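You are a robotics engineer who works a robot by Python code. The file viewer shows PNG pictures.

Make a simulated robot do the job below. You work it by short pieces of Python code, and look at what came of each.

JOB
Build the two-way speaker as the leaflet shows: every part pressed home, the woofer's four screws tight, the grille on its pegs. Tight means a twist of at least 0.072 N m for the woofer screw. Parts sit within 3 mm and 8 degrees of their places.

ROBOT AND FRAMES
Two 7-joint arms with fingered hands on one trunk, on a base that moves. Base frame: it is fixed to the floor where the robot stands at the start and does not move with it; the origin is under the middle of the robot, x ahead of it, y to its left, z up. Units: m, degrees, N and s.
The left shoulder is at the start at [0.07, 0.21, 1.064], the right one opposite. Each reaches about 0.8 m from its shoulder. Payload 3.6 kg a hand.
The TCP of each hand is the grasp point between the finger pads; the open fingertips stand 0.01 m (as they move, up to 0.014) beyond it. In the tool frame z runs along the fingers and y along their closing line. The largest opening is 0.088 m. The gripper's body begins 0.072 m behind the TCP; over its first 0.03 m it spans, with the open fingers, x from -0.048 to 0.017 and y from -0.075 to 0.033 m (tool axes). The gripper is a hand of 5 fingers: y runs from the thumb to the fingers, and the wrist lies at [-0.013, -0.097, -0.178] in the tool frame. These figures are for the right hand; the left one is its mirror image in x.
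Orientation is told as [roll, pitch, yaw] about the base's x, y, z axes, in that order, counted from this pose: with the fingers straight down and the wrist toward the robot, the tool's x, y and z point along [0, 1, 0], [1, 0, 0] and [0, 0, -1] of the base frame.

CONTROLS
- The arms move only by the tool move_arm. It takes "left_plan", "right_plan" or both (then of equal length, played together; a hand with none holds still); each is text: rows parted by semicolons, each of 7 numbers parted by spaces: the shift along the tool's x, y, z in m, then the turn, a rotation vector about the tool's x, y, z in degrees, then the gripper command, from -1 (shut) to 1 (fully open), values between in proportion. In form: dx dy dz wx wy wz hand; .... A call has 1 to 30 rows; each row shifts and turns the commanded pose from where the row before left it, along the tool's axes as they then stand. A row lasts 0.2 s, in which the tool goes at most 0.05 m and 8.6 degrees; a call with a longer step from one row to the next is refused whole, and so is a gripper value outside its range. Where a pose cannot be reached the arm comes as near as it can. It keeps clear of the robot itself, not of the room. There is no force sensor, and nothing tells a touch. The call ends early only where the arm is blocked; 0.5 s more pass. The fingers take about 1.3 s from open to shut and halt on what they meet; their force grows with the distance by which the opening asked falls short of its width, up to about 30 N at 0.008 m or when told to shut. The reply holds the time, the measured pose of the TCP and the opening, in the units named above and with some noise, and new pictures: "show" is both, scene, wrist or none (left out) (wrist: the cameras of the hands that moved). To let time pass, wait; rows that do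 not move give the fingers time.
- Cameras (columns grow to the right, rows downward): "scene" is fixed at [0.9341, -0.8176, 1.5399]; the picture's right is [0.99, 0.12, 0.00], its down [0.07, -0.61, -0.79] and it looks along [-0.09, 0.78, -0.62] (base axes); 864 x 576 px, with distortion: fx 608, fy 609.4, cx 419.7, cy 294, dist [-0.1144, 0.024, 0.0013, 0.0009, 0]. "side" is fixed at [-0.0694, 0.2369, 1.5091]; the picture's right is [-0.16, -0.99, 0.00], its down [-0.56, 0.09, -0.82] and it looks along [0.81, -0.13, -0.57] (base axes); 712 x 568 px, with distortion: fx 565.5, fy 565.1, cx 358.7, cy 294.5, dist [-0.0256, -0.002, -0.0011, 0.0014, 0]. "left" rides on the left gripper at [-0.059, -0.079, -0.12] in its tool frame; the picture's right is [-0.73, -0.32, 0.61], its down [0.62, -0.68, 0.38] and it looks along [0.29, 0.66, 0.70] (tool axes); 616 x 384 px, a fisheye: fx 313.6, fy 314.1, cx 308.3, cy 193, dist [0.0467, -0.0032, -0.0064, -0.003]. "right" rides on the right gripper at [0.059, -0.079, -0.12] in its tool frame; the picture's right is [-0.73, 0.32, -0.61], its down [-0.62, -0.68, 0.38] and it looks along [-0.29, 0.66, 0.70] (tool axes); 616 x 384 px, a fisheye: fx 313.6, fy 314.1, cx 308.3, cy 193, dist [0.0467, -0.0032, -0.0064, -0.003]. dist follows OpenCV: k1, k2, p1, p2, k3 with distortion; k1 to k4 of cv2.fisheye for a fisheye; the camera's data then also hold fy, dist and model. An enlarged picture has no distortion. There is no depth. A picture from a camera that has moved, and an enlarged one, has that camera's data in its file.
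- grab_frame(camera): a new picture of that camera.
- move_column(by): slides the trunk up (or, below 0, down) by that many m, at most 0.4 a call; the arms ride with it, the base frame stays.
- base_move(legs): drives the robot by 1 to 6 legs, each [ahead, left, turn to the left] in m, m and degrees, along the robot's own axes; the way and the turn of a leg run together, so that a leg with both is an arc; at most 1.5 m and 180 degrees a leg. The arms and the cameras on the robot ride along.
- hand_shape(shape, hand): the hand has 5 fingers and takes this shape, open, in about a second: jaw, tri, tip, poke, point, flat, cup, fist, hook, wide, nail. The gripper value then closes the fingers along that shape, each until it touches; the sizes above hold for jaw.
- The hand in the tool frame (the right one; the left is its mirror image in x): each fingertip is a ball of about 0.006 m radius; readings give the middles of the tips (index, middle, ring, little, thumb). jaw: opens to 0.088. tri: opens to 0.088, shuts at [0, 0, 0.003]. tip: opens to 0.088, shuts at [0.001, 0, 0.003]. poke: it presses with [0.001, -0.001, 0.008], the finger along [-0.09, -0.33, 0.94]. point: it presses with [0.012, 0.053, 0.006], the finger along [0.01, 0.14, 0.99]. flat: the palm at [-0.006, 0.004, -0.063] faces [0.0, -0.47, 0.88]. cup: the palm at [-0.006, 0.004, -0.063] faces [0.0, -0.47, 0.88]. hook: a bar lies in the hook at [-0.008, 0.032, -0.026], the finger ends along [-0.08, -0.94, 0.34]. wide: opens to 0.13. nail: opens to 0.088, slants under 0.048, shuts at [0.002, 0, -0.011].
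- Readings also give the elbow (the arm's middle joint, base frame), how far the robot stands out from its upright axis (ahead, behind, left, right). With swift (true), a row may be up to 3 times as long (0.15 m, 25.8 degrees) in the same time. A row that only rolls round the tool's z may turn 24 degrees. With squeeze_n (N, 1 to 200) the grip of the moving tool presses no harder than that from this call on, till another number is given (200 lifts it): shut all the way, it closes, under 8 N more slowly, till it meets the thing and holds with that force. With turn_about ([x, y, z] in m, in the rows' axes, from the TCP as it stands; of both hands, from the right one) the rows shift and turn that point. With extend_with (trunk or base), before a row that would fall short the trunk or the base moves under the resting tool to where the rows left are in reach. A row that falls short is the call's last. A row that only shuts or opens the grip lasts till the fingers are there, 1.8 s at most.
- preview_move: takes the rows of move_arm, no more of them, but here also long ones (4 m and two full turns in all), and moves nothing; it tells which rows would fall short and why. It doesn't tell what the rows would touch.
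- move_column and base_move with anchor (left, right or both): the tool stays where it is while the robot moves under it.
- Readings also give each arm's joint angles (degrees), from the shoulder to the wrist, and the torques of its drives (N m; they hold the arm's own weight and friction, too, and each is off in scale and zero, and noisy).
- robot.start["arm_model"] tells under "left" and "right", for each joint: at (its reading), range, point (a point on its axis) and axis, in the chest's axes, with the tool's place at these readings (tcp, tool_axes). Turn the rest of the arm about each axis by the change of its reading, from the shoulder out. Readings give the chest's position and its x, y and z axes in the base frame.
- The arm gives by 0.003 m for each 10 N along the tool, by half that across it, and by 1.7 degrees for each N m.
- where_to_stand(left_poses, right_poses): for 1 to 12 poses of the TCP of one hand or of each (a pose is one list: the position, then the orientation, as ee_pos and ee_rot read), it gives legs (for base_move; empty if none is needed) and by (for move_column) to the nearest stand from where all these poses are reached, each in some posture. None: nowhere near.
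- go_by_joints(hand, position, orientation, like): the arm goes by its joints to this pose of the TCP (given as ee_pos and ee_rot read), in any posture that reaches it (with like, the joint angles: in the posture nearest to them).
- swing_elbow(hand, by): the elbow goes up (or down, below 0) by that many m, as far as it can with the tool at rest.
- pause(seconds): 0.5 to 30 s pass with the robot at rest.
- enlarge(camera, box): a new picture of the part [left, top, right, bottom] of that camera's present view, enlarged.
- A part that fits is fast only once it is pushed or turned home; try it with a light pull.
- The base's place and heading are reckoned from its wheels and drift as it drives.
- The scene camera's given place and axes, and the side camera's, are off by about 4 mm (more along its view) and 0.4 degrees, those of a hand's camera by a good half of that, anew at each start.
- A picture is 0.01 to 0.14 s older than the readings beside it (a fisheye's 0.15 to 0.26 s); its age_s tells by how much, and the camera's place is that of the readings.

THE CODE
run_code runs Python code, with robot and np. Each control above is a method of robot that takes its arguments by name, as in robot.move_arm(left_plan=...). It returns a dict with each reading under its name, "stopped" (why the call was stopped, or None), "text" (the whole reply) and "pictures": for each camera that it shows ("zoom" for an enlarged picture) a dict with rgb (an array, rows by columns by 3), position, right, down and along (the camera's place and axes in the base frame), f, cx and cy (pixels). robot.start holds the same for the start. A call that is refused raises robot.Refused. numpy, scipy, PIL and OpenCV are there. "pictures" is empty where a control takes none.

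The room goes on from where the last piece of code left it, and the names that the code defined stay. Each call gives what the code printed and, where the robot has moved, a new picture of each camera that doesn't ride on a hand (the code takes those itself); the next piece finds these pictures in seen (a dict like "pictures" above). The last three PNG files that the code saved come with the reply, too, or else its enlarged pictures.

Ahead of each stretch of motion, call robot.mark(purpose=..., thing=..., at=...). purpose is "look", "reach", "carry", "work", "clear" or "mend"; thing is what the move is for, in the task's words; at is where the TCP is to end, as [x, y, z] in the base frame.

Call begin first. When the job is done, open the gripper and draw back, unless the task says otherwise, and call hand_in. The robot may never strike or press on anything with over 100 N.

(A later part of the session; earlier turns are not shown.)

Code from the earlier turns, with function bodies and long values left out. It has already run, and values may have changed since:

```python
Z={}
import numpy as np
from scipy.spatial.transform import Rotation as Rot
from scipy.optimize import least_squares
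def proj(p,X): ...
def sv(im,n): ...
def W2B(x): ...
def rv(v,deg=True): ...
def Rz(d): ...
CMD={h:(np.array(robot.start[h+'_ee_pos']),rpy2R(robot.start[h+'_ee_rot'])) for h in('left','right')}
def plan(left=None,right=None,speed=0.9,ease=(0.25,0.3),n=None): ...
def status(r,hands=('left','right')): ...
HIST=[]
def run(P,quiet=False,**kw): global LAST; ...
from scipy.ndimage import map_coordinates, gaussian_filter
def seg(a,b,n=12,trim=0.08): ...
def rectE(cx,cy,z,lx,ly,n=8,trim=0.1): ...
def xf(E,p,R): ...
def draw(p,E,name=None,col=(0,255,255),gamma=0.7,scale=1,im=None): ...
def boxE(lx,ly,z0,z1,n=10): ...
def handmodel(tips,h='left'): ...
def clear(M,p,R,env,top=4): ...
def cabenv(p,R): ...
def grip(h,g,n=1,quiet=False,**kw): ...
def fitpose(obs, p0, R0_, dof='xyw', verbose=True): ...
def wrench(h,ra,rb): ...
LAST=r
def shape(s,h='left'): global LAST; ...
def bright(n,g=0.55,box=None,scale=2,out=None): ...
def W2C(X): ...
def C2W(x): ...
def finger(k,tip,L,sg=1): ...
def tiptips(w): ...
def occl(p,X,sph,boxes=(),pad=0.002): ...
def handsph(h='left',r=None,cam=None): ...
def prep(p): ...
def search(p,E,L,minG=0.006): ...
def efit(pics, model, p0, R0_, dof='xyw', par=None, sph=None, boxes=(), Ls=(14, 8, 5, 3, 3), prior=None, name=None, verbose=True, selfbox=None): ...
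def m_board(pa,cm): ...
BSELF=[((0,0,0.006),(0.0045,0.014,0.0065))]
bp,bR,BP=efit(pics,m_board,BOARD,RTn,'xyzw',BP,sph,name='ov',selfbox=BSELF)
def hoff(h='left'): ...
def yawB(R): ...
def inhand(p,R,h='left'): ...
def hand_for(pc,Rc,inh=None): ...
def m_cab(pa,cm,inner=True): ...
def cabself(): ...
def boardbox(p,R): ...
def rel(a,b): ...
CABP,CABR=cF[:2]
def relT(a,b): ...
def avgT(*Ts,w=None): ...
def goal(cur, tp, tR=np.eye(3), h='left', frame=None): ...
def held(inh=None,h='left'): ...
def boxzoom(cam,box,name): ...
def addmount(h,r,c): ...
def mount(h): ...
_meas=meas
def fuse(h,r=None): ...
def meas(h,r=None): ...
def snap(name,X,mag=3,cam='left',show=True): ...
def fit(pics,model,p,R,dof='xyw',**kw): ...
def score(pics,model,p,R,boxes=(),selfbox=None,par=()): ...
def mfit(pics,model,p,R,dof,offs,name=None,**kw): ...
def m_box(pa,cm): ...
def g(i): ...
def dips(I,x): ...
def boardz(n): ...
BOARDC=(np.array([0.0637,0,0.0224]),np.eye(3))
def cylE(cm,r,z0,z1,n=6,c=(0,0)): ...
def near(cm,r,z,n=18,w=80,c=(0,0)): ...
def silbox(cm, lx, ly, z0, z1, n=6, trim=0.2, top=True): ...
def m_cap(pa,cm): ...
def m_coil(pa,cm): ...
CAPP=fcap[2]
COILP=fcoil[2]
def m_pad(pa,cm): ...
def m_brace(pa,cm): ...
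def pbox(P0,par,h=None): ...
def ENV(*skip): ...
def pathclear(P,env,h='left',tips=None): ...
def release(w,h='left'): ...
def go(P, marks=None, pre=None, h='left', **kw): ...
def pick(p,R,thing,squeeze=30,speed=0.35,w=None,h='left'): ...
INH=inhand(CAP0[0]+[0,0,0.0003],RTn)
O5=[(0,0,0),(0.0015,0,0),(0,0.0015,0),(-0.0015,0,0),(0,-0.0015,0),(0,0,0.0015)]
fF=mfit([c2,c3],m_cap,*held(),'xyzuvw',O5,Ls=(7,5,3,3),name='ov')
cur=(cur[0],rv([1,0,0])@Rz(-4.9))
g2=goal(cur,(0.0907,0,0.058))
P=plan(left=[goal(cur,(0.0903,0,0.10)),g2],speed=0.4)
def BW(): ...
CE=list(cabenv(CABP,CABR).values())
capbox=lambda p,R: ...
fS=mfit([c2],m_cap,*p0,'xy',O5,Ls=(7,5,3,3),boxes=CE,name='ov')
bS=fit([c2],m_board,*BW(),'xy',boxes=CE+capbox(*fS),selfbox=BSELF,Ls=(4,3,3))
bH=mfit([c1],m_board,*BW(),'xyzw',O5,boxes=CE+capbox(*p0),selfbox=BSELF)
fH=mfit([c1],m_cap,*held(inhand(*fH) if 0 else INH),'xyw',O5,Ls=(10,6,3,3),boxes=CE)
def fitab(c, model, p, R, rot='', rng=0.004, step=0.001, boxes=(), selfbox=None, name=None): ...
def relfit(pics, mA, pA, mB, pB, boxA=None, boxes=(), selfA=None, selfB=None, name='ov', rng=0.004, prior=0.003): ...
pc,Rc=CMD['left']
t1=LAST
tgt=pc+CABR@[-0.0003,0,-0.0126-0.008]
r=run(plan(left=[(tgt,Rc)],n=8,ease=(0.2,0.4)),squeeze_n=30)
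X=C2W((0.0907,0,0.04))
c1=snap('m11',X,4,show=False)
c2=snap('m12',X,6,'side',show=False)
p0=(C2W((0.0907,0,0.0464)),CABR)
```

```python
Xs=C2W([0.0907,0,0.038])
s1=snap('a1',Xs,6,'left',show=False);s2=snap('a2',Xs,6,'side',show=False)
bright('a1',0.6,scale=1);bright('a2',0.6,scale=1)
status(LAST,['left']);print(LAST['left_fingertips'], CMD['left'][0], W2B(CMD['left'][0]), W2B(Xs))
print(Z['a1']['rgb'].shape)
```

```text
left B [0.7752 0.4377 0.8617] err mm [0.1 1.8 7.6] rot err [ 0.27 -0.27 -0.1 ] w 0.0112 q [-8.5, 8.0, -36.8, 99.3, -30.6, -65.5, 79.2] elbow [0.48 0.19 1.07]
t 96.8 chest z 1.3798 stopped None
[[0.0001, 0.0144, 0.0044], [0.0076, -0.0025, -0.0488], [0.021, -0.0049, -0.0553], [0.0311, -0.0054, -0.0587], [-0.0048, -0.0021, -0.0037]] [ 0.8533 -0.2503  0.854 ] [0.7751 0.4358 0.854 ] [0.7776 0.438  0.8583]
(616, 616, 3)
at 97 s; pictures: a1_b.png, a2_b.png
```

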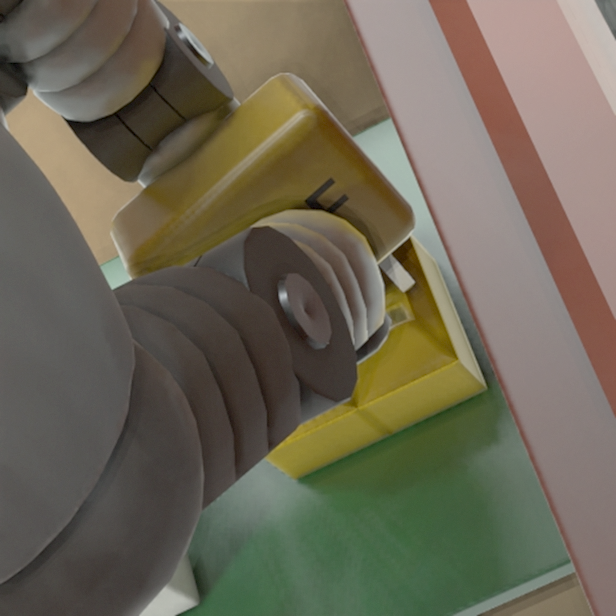

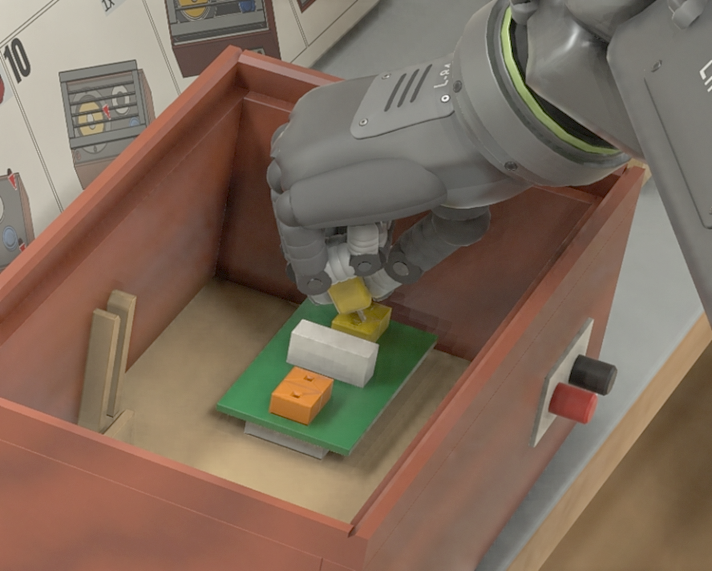

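```python
bright('a2',0.6,box=(260,240,440,440),scale=5)
s3=snap('a3',Xs,6,'scene',show=False);bright('a3',0.6,scale=1)
```

```text
at 97 s; pictures: a2_b.png, a3_b.png
```

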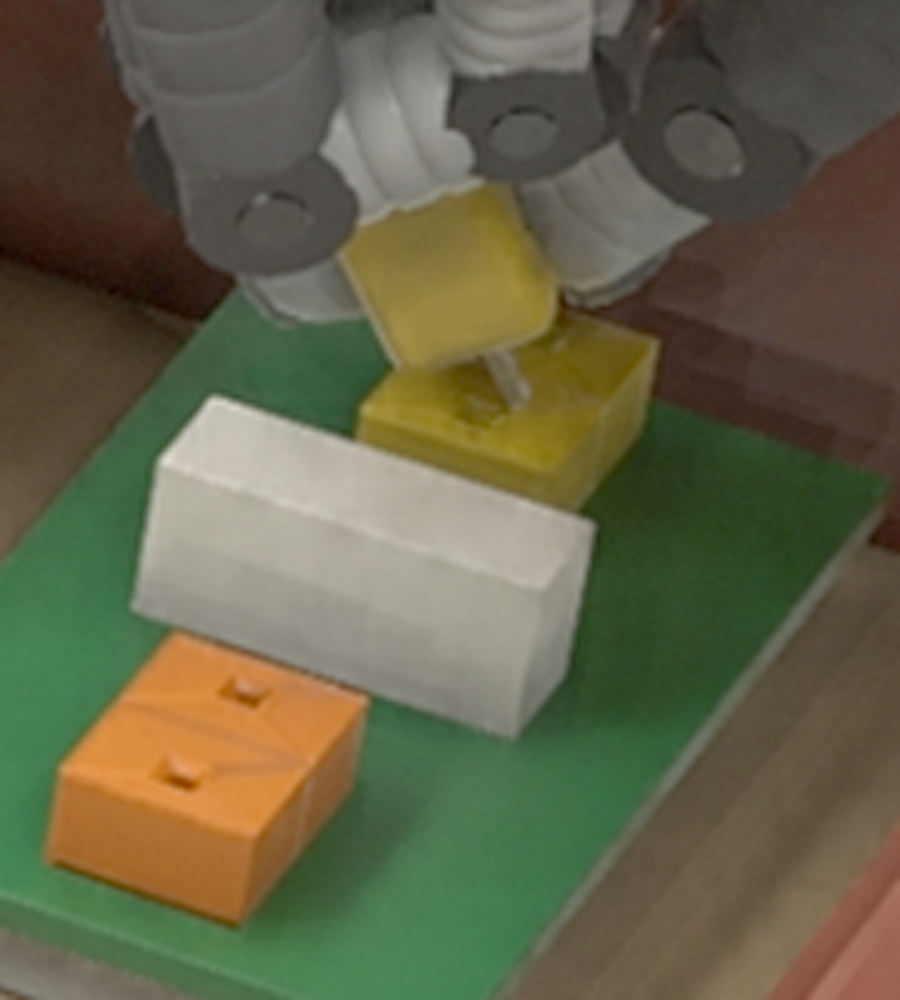

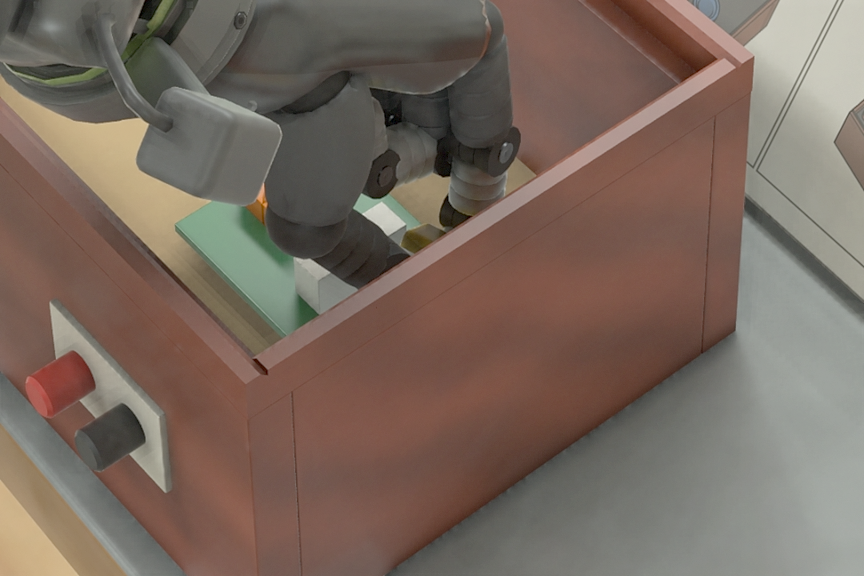

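```python
for r in HIST[-7:]:
    print(r['time_s'],W2B(_meas('left',r)[0]),r['left_width'],r['left_fingertips'][0],r['left_fingertips'][4])
print(INH[0],Rot.from_matrix(INH[1]).as_euler('xyz',degrees=True),CAPP,COILP)
```

```text
81.1 [0.7475 0.4371 0.8534] 0.0184 [-0.0005, 0.0151, 0.0026] [-0.0005, -0.0176, 0.002]
82.7 [0.7473 0.4386 0.8562] 0.0397 [-0.0003, 0.0255, 0.0045] [0.0003, -0.0272, 0.0027]
86.6 [0.4223 0.5379 0.8823] 0.0308 [-0.0008, 0.0197, 0.0032] [-0.0006, -0.0212, 0.0025]
89.6 [0.423  0.5367 0.8428] 0.0082 [-0.0011, 0.007, 0.0039] [-0.0002, -0.0107, 0.0014]
93.5 [0.776  0.4389 0.9411] 0.008 [-0.0011, 0.007, 0.0039] [-0.0002, -0.0107, 0.0014]
95.0 [0.7753 0.4384 0.8746] 0.0084 [-0.0011, 0.007, 0.0039] [-0.002, -0.0107, 0.0014]
96.8 [0.7754 0.4375 0.862 ] 0.0112 [0.0001, 0.0144, 0.0044] [-0.0048, -0.0021, -0.0037]
[-0.0008 -0.0003 -0.004 ] [ 179.9124  -11.92   -179.8939] [0.0204 0.0107 0.0149] [0.013  0.0153 0.0119]
at 97 s; pictures: none, as the robot has not moved
```

```python
p,R=CMD['left'];pt=p.copy();pt[2]=0.8755
robot.mark(purpose='mend',thing='capacitor',at=[float(x) for x in pt])
P=plan(left=[(pt,R)],n=6);r=run(P);print(r['left_fingertips'])
Xs=C2W([0.0907,0,0.042])
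s1=snap('a1',Xs,6,'left',show=False);s2=snap('a2',Xs,6,'side',show=False)
bright('a1',0.6,scale=1.5);bright('a2',0.6,box=(260,210,440,410),scale=5)
```

```text
left B [0.7747 0.4374 0.8735] err mm [-0.4  1.6 -2. ] rot err [-0.11  0.17 -0.04] w 0.0093 q [-9.0, 7.9, -36.6, 102.3, -30.3, -68.1, 77.4] elbow [0.48 0.19 1.07]
t 98.4 chest z 1.3799 stopped None
[[0.0001, 0.0144, 0.0044], [0.0076, -0.0025, -0.0488], [0.021, -0.0049, -0.0553], [0.0311, -0.0054, -0.0587], [-0.0088, -0.0014, -0.002]]
at 98 s; pictures: scene, side, a1_b.png, a2_b.png
```

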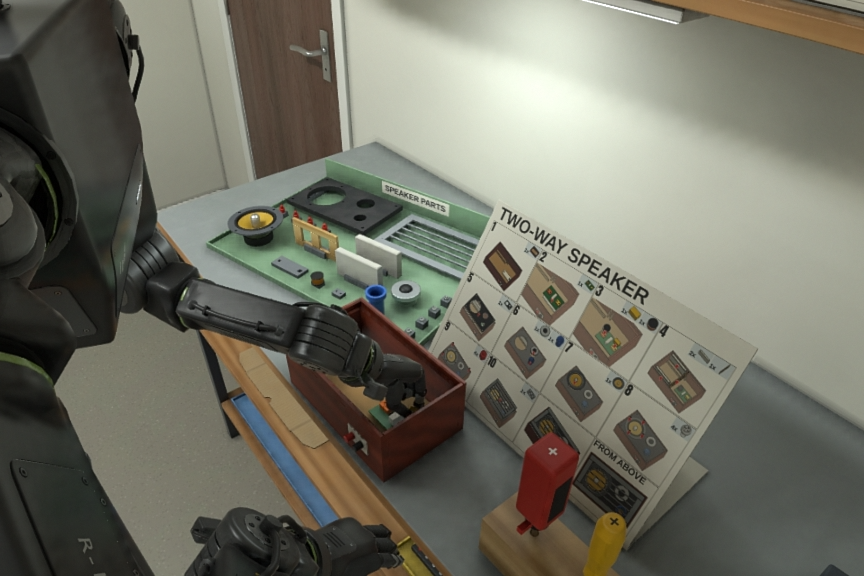

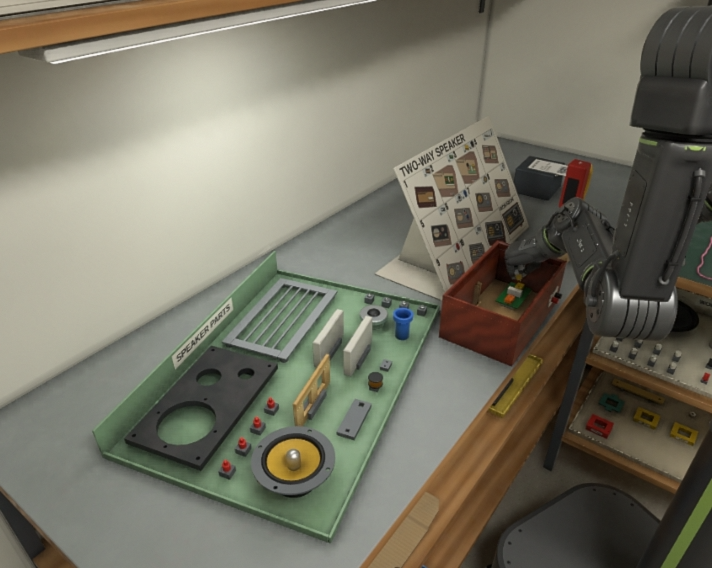

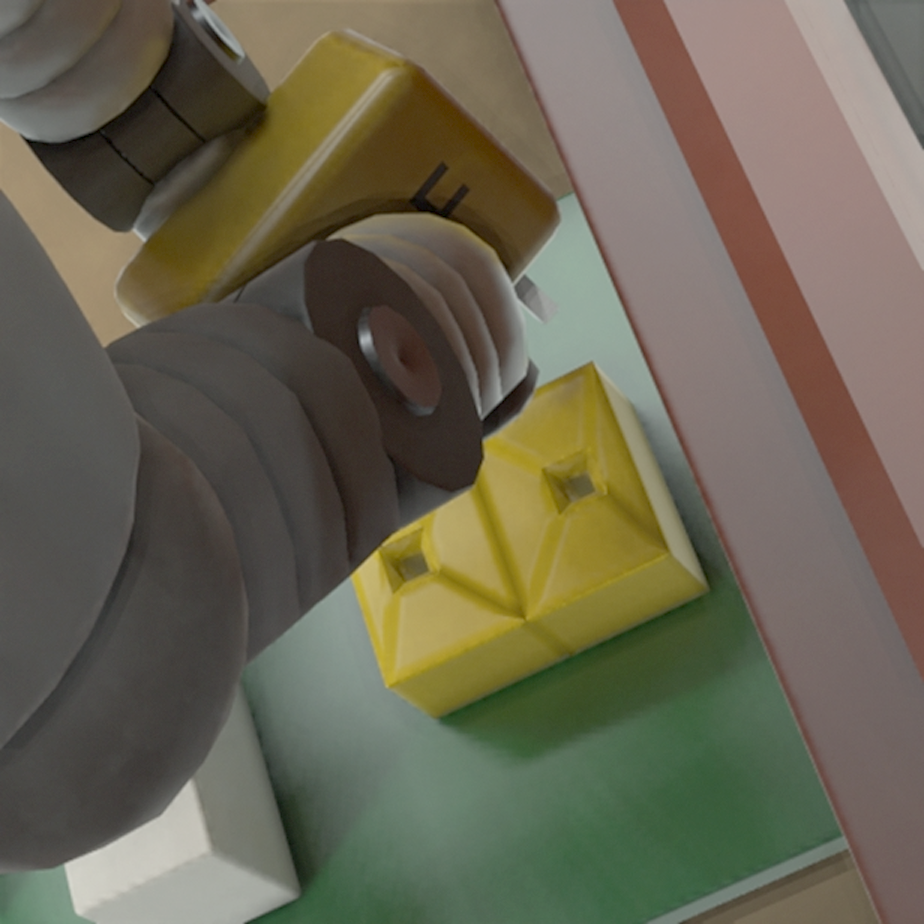

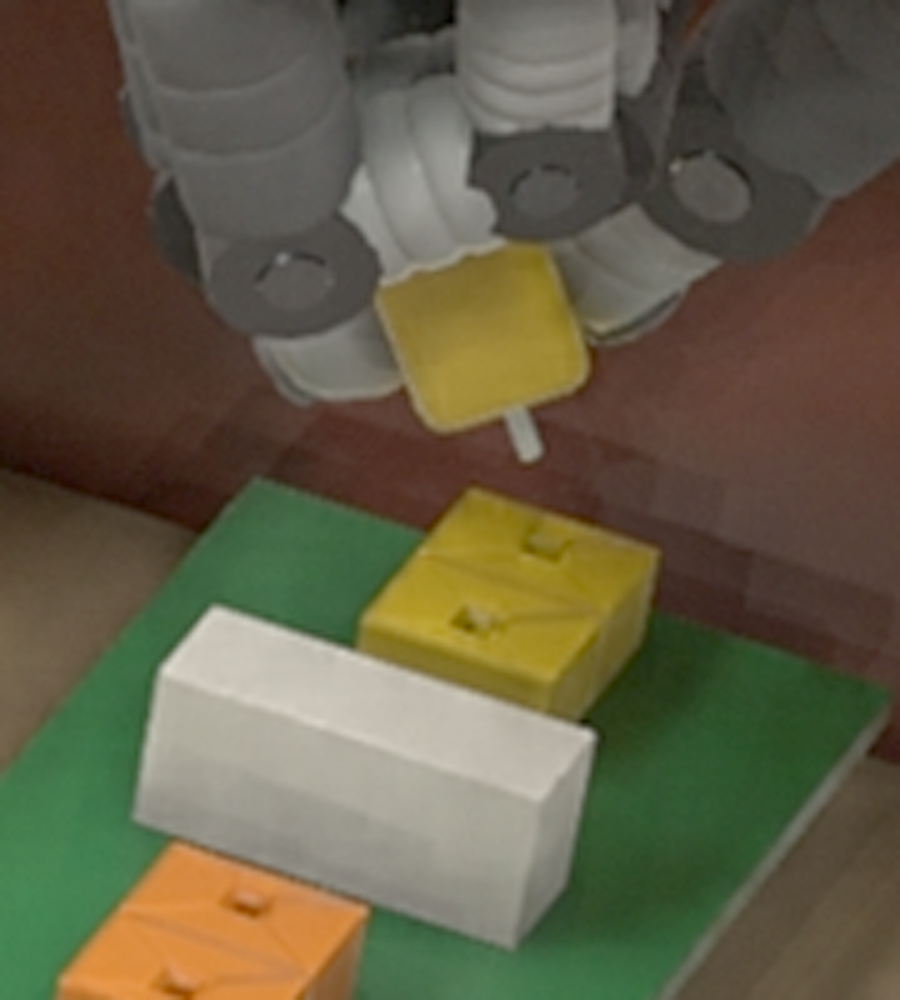

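```python
def cs(uv,box=(260,210),sc=5): return (np.array(uv)+0.5)/sc-0.5+box
def ch(uv,sc=1.5): return (np.array(uv)+0.5)/sc-0.5
lx,ly,hh=0.0200,0.0103,0.0147
obs=[(s2,(-lx/2,ly/2,0),cs((374,290))),(s2,(-lx/2,-ly/2,-hh),cs((592,376))),(s2,(-lx/2,ly/2,-hh),cs((432,438))),(s2,(-0.006,0,-0.0215),cs((531,460))),
(s1,(lx/2,ly/2,0),ch((335,28))),(s1,(lx/2,-ly/2,0),ch((405,65))),(s1,(lx/2,-ly/2,-hh),ch((564,216))),(s1,(-lx/2,ly/2,0),ch((112,285))),(s1,(0.006,0,-0.0215),ch((548,312)))]
pc,Rc=fitpose(obs,C2W([0.0907,0.006,0.056]),CABR@rv([-25,0,15]),'xyzuvw')
print(rel((pc,Rc),(CABP,CABR)))
def wire(lx,ly,h,pin=0.007,pitch=0.006):
    E=[boxE(lx,ly,-h,0,14)]+[seg((s*pitch,0,-h),(s*pitch,0,-h-pin),8,0) for s in(-1,1)]
    return np.vstack(E)
E=xf(wire(lx,ly,hh),pc,Rc)
sv(draw(s1,E,scale=1.5),'o1.png');im=draw(s2,E,scale=5);sv(im[210*5:410*5,260*5:440*5],'o2.png')
```

```text
B [0.7758 0.4486 0.8812] rot [-25.6643   1.0831  29.9358] res [ 1.  -2.4 -0.8  4.7  2.   1.4  1.1  1.8 -3.4 -0.3  0.  -0.4 -0.2  1.6  0.9 -1.3  0.7 -0.3]
(array([0.0893, 0.0107, 0.0608]), array([-25.66,   1.08,  28.12]))
at 98 s; pictures: o1.png, o2.png
```

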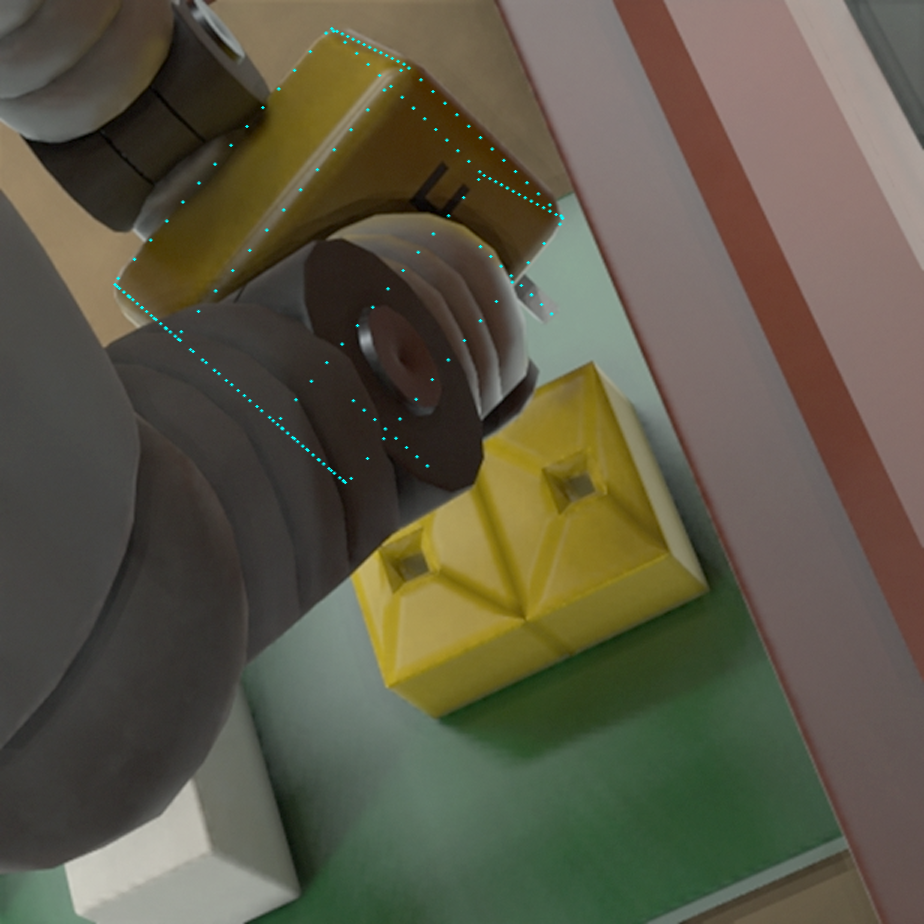

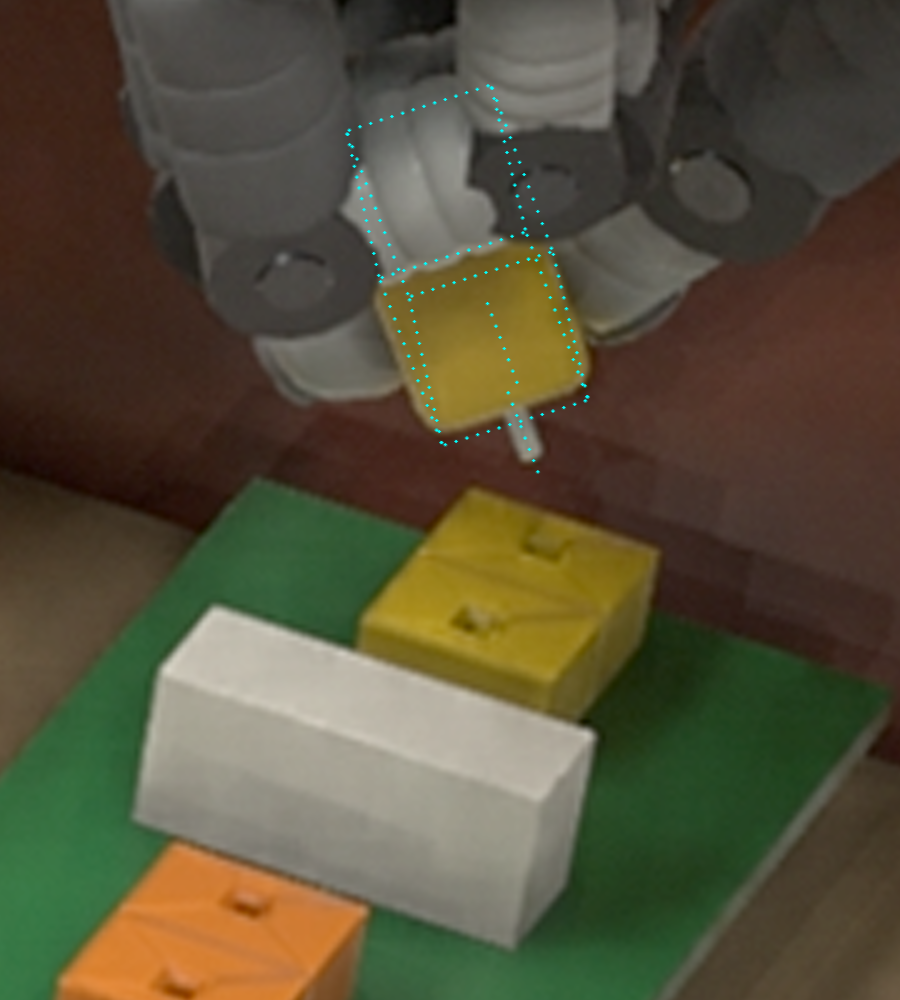

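```python
p,R=CMD['left']
robot.mark(purpose='mend',thing='capacitor',at=[float(x) for x in p])
r=grip('left',-1,n=3,squeeze_n=8);print(r['left_fingertips'])
s1=snap('a1',Xs,6,'left',show=False);s2=snap('a2',Xs,6,'side',show=False)
bright('a1',0.6,scale=1.5);bright('a2',0.6,box=(260,210,440,410),scale=5)
```

```text
left B [0.7746 0.4374 0.8734] err mm [-0.5  1.5 -2.1] rot err [-0.11  0.16 -0.04] w 0.009 q [-9.0, 7.9, -36.6, 102.3, -30.3, -68.1, 77.4] elbow [0.48 0.19 1.07]
t 99.5 chest z 1.3799 stopped None
[[-0.0005, 0.0103, 0.0044], [0.0076, -0.0025, -0.0488], [0.021, -0.0049, -0.0553], [0.0311, -0.0044, -0.0605], [0.0002, -0.0099, 0.0005]]
at 100 s; pictures: scene, side, a1_b.png, a2_b.png
```

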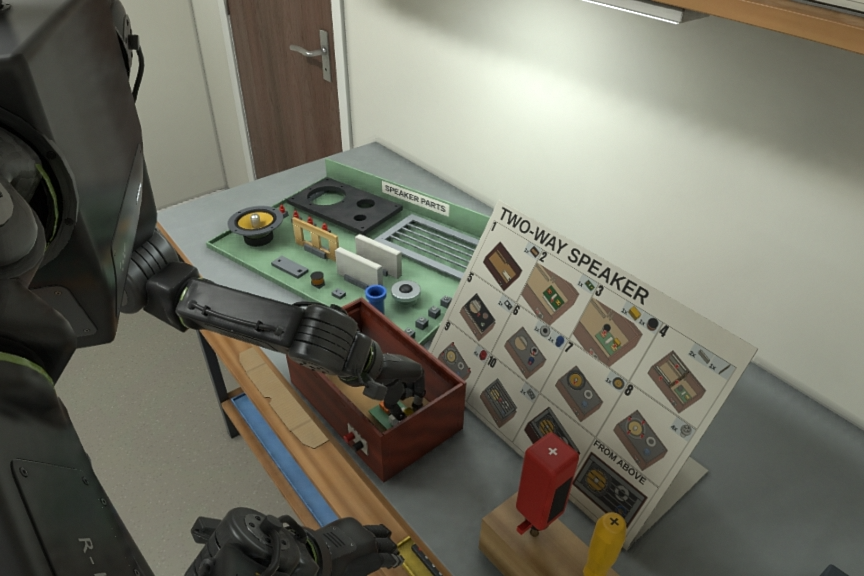

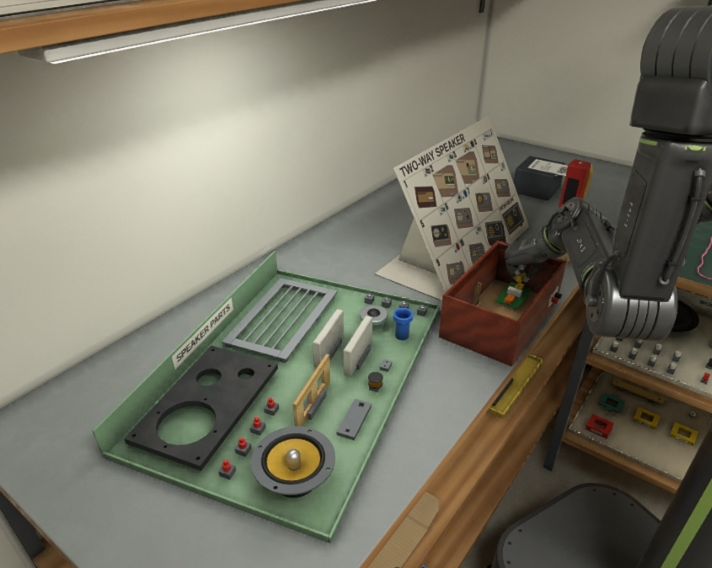

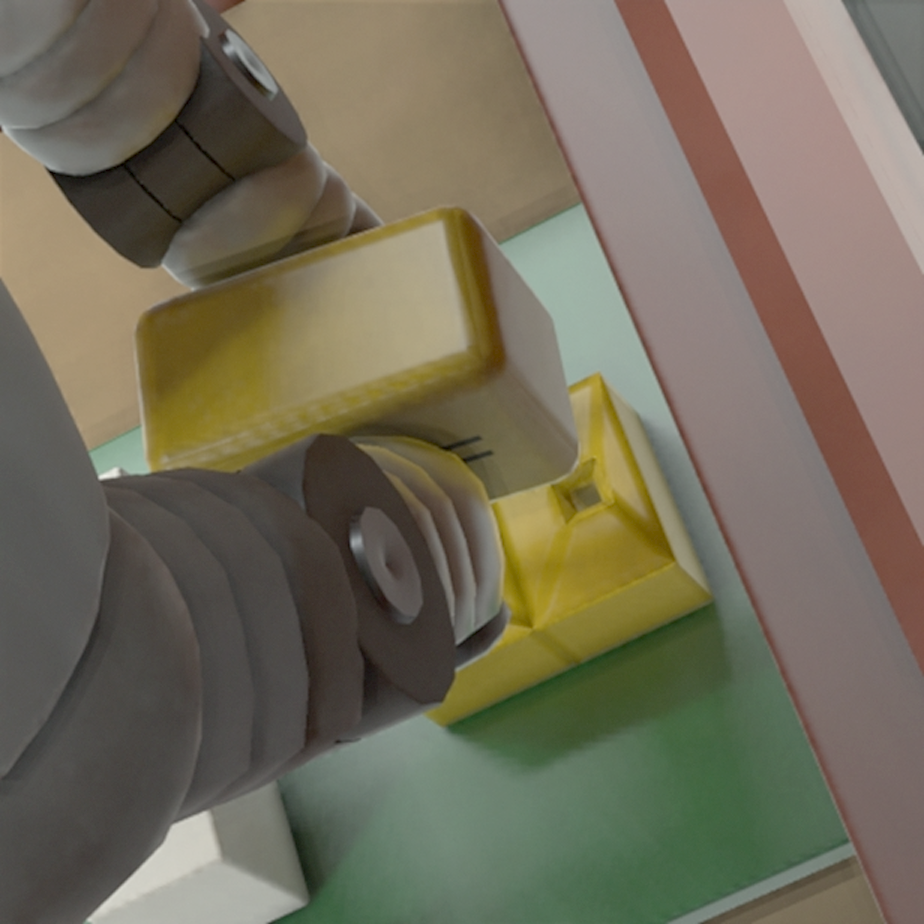

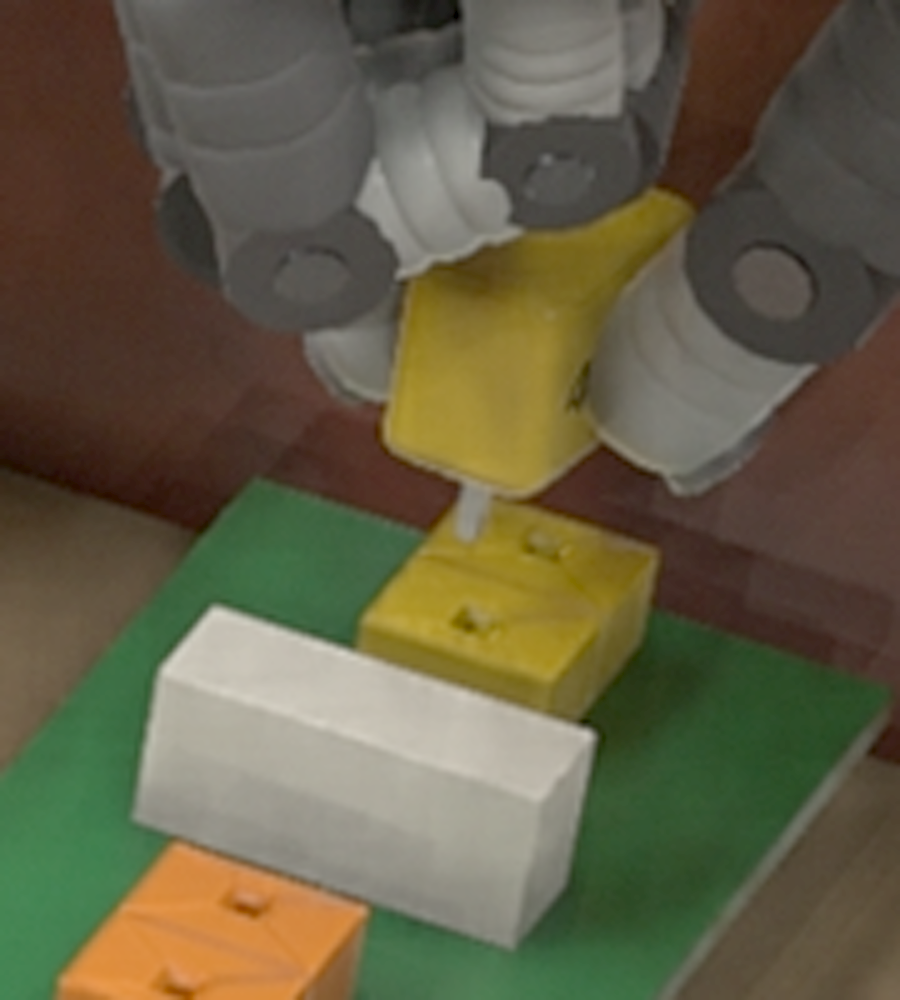

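```python
print(BP)
SK=[BP[6],BP[7],0.008]
def m_sock(pa,cm):
    lx,ly,h=pa if len(pa) else SK;return silbox(cm,lx,ly,-h,0,n=10,trim=0.1,top=True)
def shiftcam(c,model,p,R,**kw):
    f,d,inl,E=fitab(c,model,p,R,**kw);q=dict(c);q['position']=c['position']-(f[0]-p)
    if c.get('sph') is not None: q['sph']=c['sph'].copy()
    print(c['cam'],'shift',np.round((f[0]-p)@CABR*1000,2),'inl %.2f'%inl);return q
YS=C2W([0.0907,0,0.0304])
cb=capbox(C2W([0.0907,0,0.058]),CABR)
E=np.vstack([xf(m_sock([],(s1['position']-YS)@CABR),YS,CABR)]+[xf(rectE(s*0.006,0,-0.0005,0.003,0.003,4),YS,CABR) for s in(-1,1)])
sv(draw(s1,E,scale=1.5),'o1.png')
E=np.vstack([xf(m_sock([],(s2['position']-YS)@CABR),YS,CABR)]+[xf(rectE(s*0.006,0,-0.0005,0.003,0.003,4),YS,CABR) for s in(-1,1)])
im=draw(s2,E,scale=8);sv(im[250*8:370*8,310*8:420*8],'o2.png')
```

```text
[0.084  0.0481 0.0101 0.0279 0.013  0.027  0.0203 0.0141 0.0081]
at 100 s; pictures: o1.png, o2.png
```

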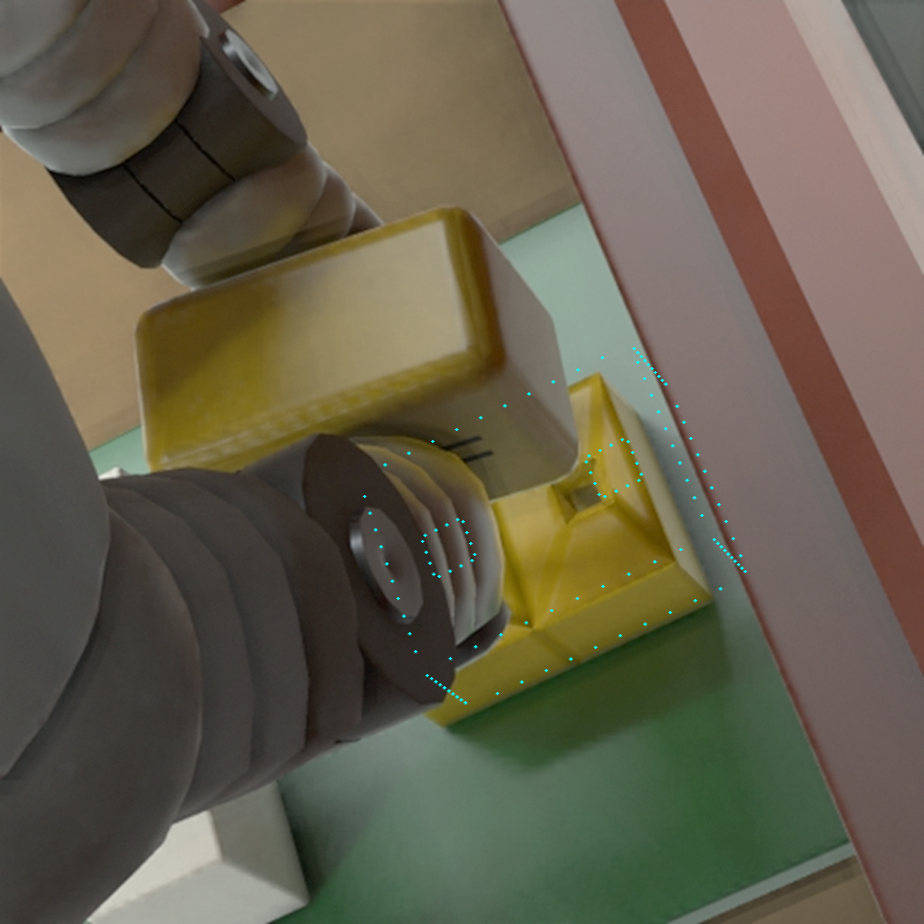

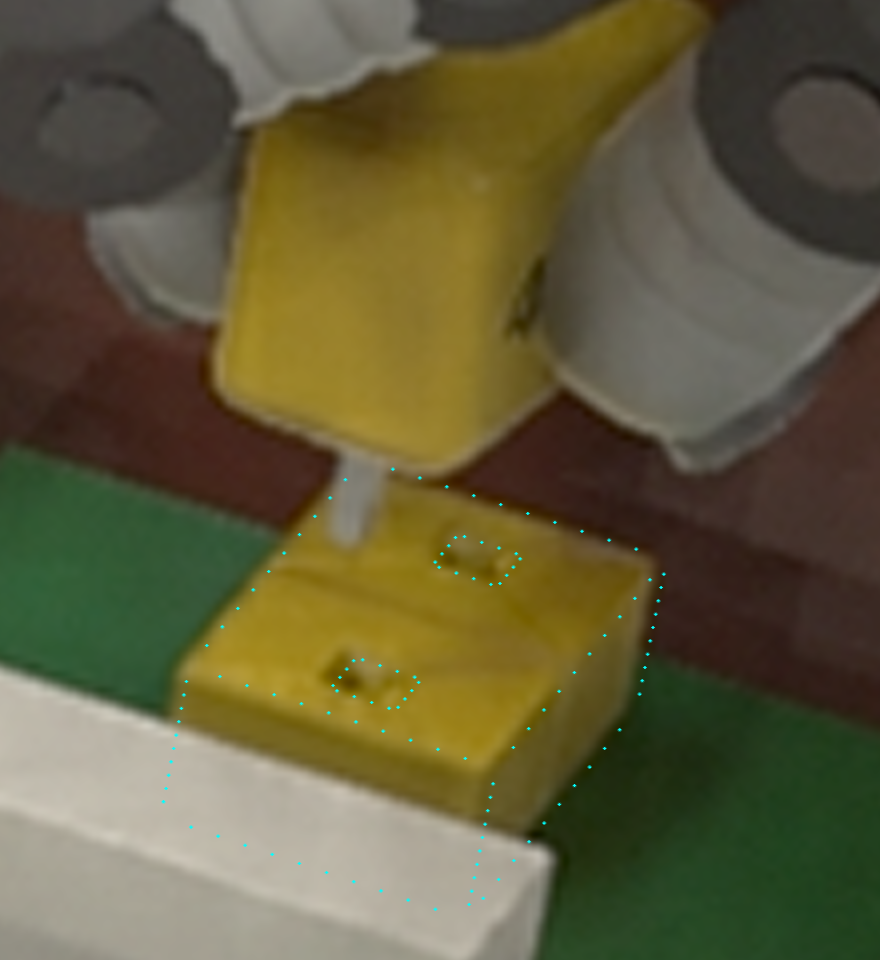

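```python
SK=[0.020,0.014,0.008]
RESB=[(C2W([0.0637,0,0.029]),CABR,np.array([0.005,0.014,0.0066]))]
def capfit(s1,s2,guess,S=None,name='o',model=m_cap,ex=(),bx=capbox):
    S=YS if S is None else S
    b=bx(*guess)+RESB+list(ex)
    c=[shiftcam(s,m_sock,S,CABR,boxes=b,rng=0.004) for s in(s1,s2)]
    return c
c1,c2=capfit(s1,s2,(C2W([0.0907,0,0.058]),CABR))
lx,ly,hh=0.0200,0.0103,0.0147
def cs8(uv): return (np.array(uv)+0.5)/8-0.5+(310,250)
obs=[(c2,(-lx/2,ly/2,-hh),cs8((212,390))),(c2,(-lx/2,-ly/2,-hh),cs8((440,478))),(c2,(-0.006,0,-0.021),cs8((346,545))),(c2,(lx/2,-ly/2,0),cs8((712,12))),
(c1,(lx/2,ly/2,0),ch((460,203))),(c1,(lx/2,-ly/2,0),ch((498,368))),(c1,(lx/2,-ly/2,-hh),ch((581,466))),(c1,(-lx/2,ly/2,0),ch((133,316)))]
pc,Rc=fitpose(obs,C2W([0.0907,0.0,0.058]),CABR,'xyzuvw');print(rel((pc,Rc),(YS,CABR)))
f=fit([c1,c2],m_cap,pc,Rc,'xyzuvw',Ls=(5,3,3),par=list(CAPP),name=None);print(rel(f[:2],(YS,CABR)),f[2:])
def ovl(c1,c2,pc,Rc,S=None,W_=None):
    S=YS if S is None else S
    out=[]
    for c in(c1,c2):
        E=np.vstack([xf(m_sock([],(c['position']-S)@CABR),S,CABR)]+[xf(rectE(s*0.006,0,-0.0005,0.0025,0.0025,4),S,CABR) for s in(-1,1)])
        E2=xf(wire(*CAPP,pin=0.006) if W_ is None else W_,pc,Rc)
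        sc=1.5 if c['cam'] in('left','right') else 8
        im=draw(c,E2,scale=sc,col=(255,0,255),im=draw(c,E,scale=sc))
        if sc==8:
            u,v=proj(c,S+[0,0,0.012]);u=int(u);v=int(v);im=im[max(0,v-58)*8:(v+57)*8,max(0,u-50)*8:(u+50)*8]
        out.append(im)
    H=max(i.shape[0] for i in out);sv(np.hstack([np.pad(i,((0,H-i.shape[0]),(0,0),(0,0))) for i in out]),'ov.png')
ovl(c1,c2,*f[:2])
```

```text
left shift [-2.43 -0.73  0.2 ] inl 0.68
side shift [-0.31  0.39 -0.3 ] inl 1.00
B [0.7783 0.4394 0.8792] rot [-0.6058  3.0765 -5.2273] res [ 1.2 -0.2 -0.7 -0.7 -0.  -3.   0.2  0.7 -0.   1.4 -0.5 -1.1 -1.8 -0.5  5.4  0.7]
(array([0.0007, 0.0014, 0.0285]), array([-0.61,  3.08, -7.04]))
B [0.7779 0.4398 0.8794] rot [-2.5   0.83 -6.21] par [0.0206 0.0107 0.0152] n [26, 16] med|r| 0.24 in 0.93 sd [ 0.13  0.22  0.23 23.2  14.87 10.79  0.09  0.23  0.39]
(array([0.0004, 0.0018, 0.0287]), array([-2.5 ,  0.83, -8.02])) (array([0.0206, 0.0107, 0.0152]),)
at 100 s; pictures: ov.png
```

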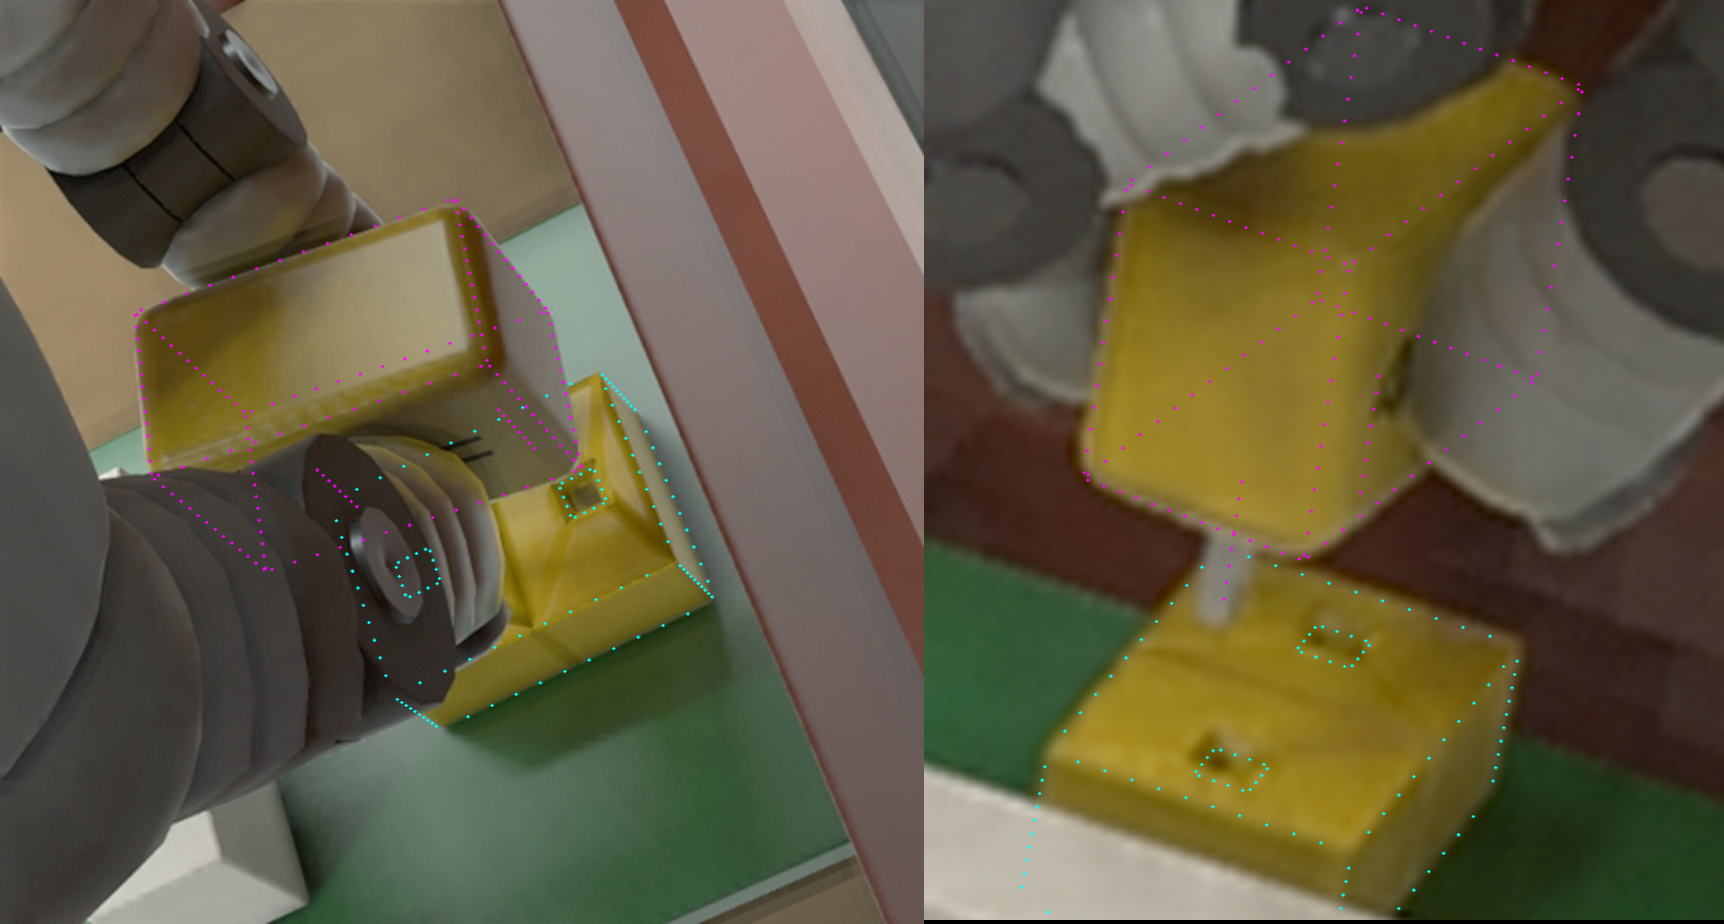

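```python
CAPP=np.array([0.0206,0.0107,0.0152]);PIN=0.007
cur=relT(f[:2],(CABP,CABR))
cur=(cur[0]+[0,0.0001,0],cur[1]@rv([0.5,0.5,0.5]))
tp=np.array([0.0907,0,0.0304+0.0152+PIN+0.0012])
g1=goal(cur,tp)
P=plan(left=[g1],n=5)
tips=LAST['left_fingertips']
print(clear(handmodel(tips),*g1,ENV()),W2B(g1[0]),W2B(g1[0]-CMD['left'][0]))
robot.mark(purpose='mend',thing='capacitor',at=[float(x) for x in g1[0]])
r=go(P);print(r['left_fingertips'])
def capmeas(guess):
    global s1,s2,c1,c2,f
    s1=snap('a1',Xs,6,'left',show=False);s2=snap('a2',Xs,6,'side',show=False)
    c1,c2=capfit(s1,s2,guess)
    f=mfit([c1,c2],m_cap,*guess,'xyzuvw',O5,Ls=(8,5,3,3));print(rel(f[:2],(YS,CABR)))
    for s in(-1,1): print('pin tip',np.round((f[0]+f[1]@[s*0.006,0,-CAPP[2]-PIN]-YS)@CABR*1000-[s*6,0,0],2))
    ovl(c1,c2,*f[:2],W_=wire(*CAPP,pin=PIN))
print(O5)
capmeas((C2W(tp),CABR))
```

```text
[(14.5, 'thumb', 'right'), (16.5, 'thumb', 'front'), (19.5, 'index', 'right'), (22.2, 'thumb', 'rightrim')] [0.7753 0.4337 0.8701] [ 0.0002 -0.0021 -0.0054]
left B [0.7762 0.4362 0.869 ] err mm [ 0.9  2.5 -1.1] rot err [-0.06  0.07 -0.01] w 0.0094 q [-10.7, 4.4, -35.7, 99.9, -37.8, -68.0, 85.4] elbow [0.5  0.18 1.07]
t 100.9 chest z 1.3799 stopped None
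[[-0.0006, 0.0108, 0.004], [0.0076, -0.0025, -0.0488], [0.021, -0.0049, -0.0553], [0.0311, -0.0044, -0.0605], [-0.0028, -0.0078, 0.0003]]
[(0, 0, 0), (0.0015, 0, 0), (0, 0.0015, 0), (-0.0015, 0, 0), (0, -0.0015, 0), (0, 0, 0.0015)]
left shift [-3.13  2.44  2.15] inl 0.70
side shift [-0.35  0.41 -0.36] inl 0.98
scores [0.44 0.44 0.43 0.41 0.37 0.24] B [0.7788 0.4367 0.8753] rot [10.56 -3.69  2.42] par [] n [15, 10] med|r| 0.54 in 0.72 sd [ 0.21  0.3   0.4  19.79 18.26 12.91]
(array([ 0.0012, -0.0013,  0.0246]), array([10.56, -3.69,  0.61]))
pin tip [2.59 2.69 2.39]
pin tip [2.57 2.82 3.16]
at 101 s; pictures: scene, side, ov.png
```

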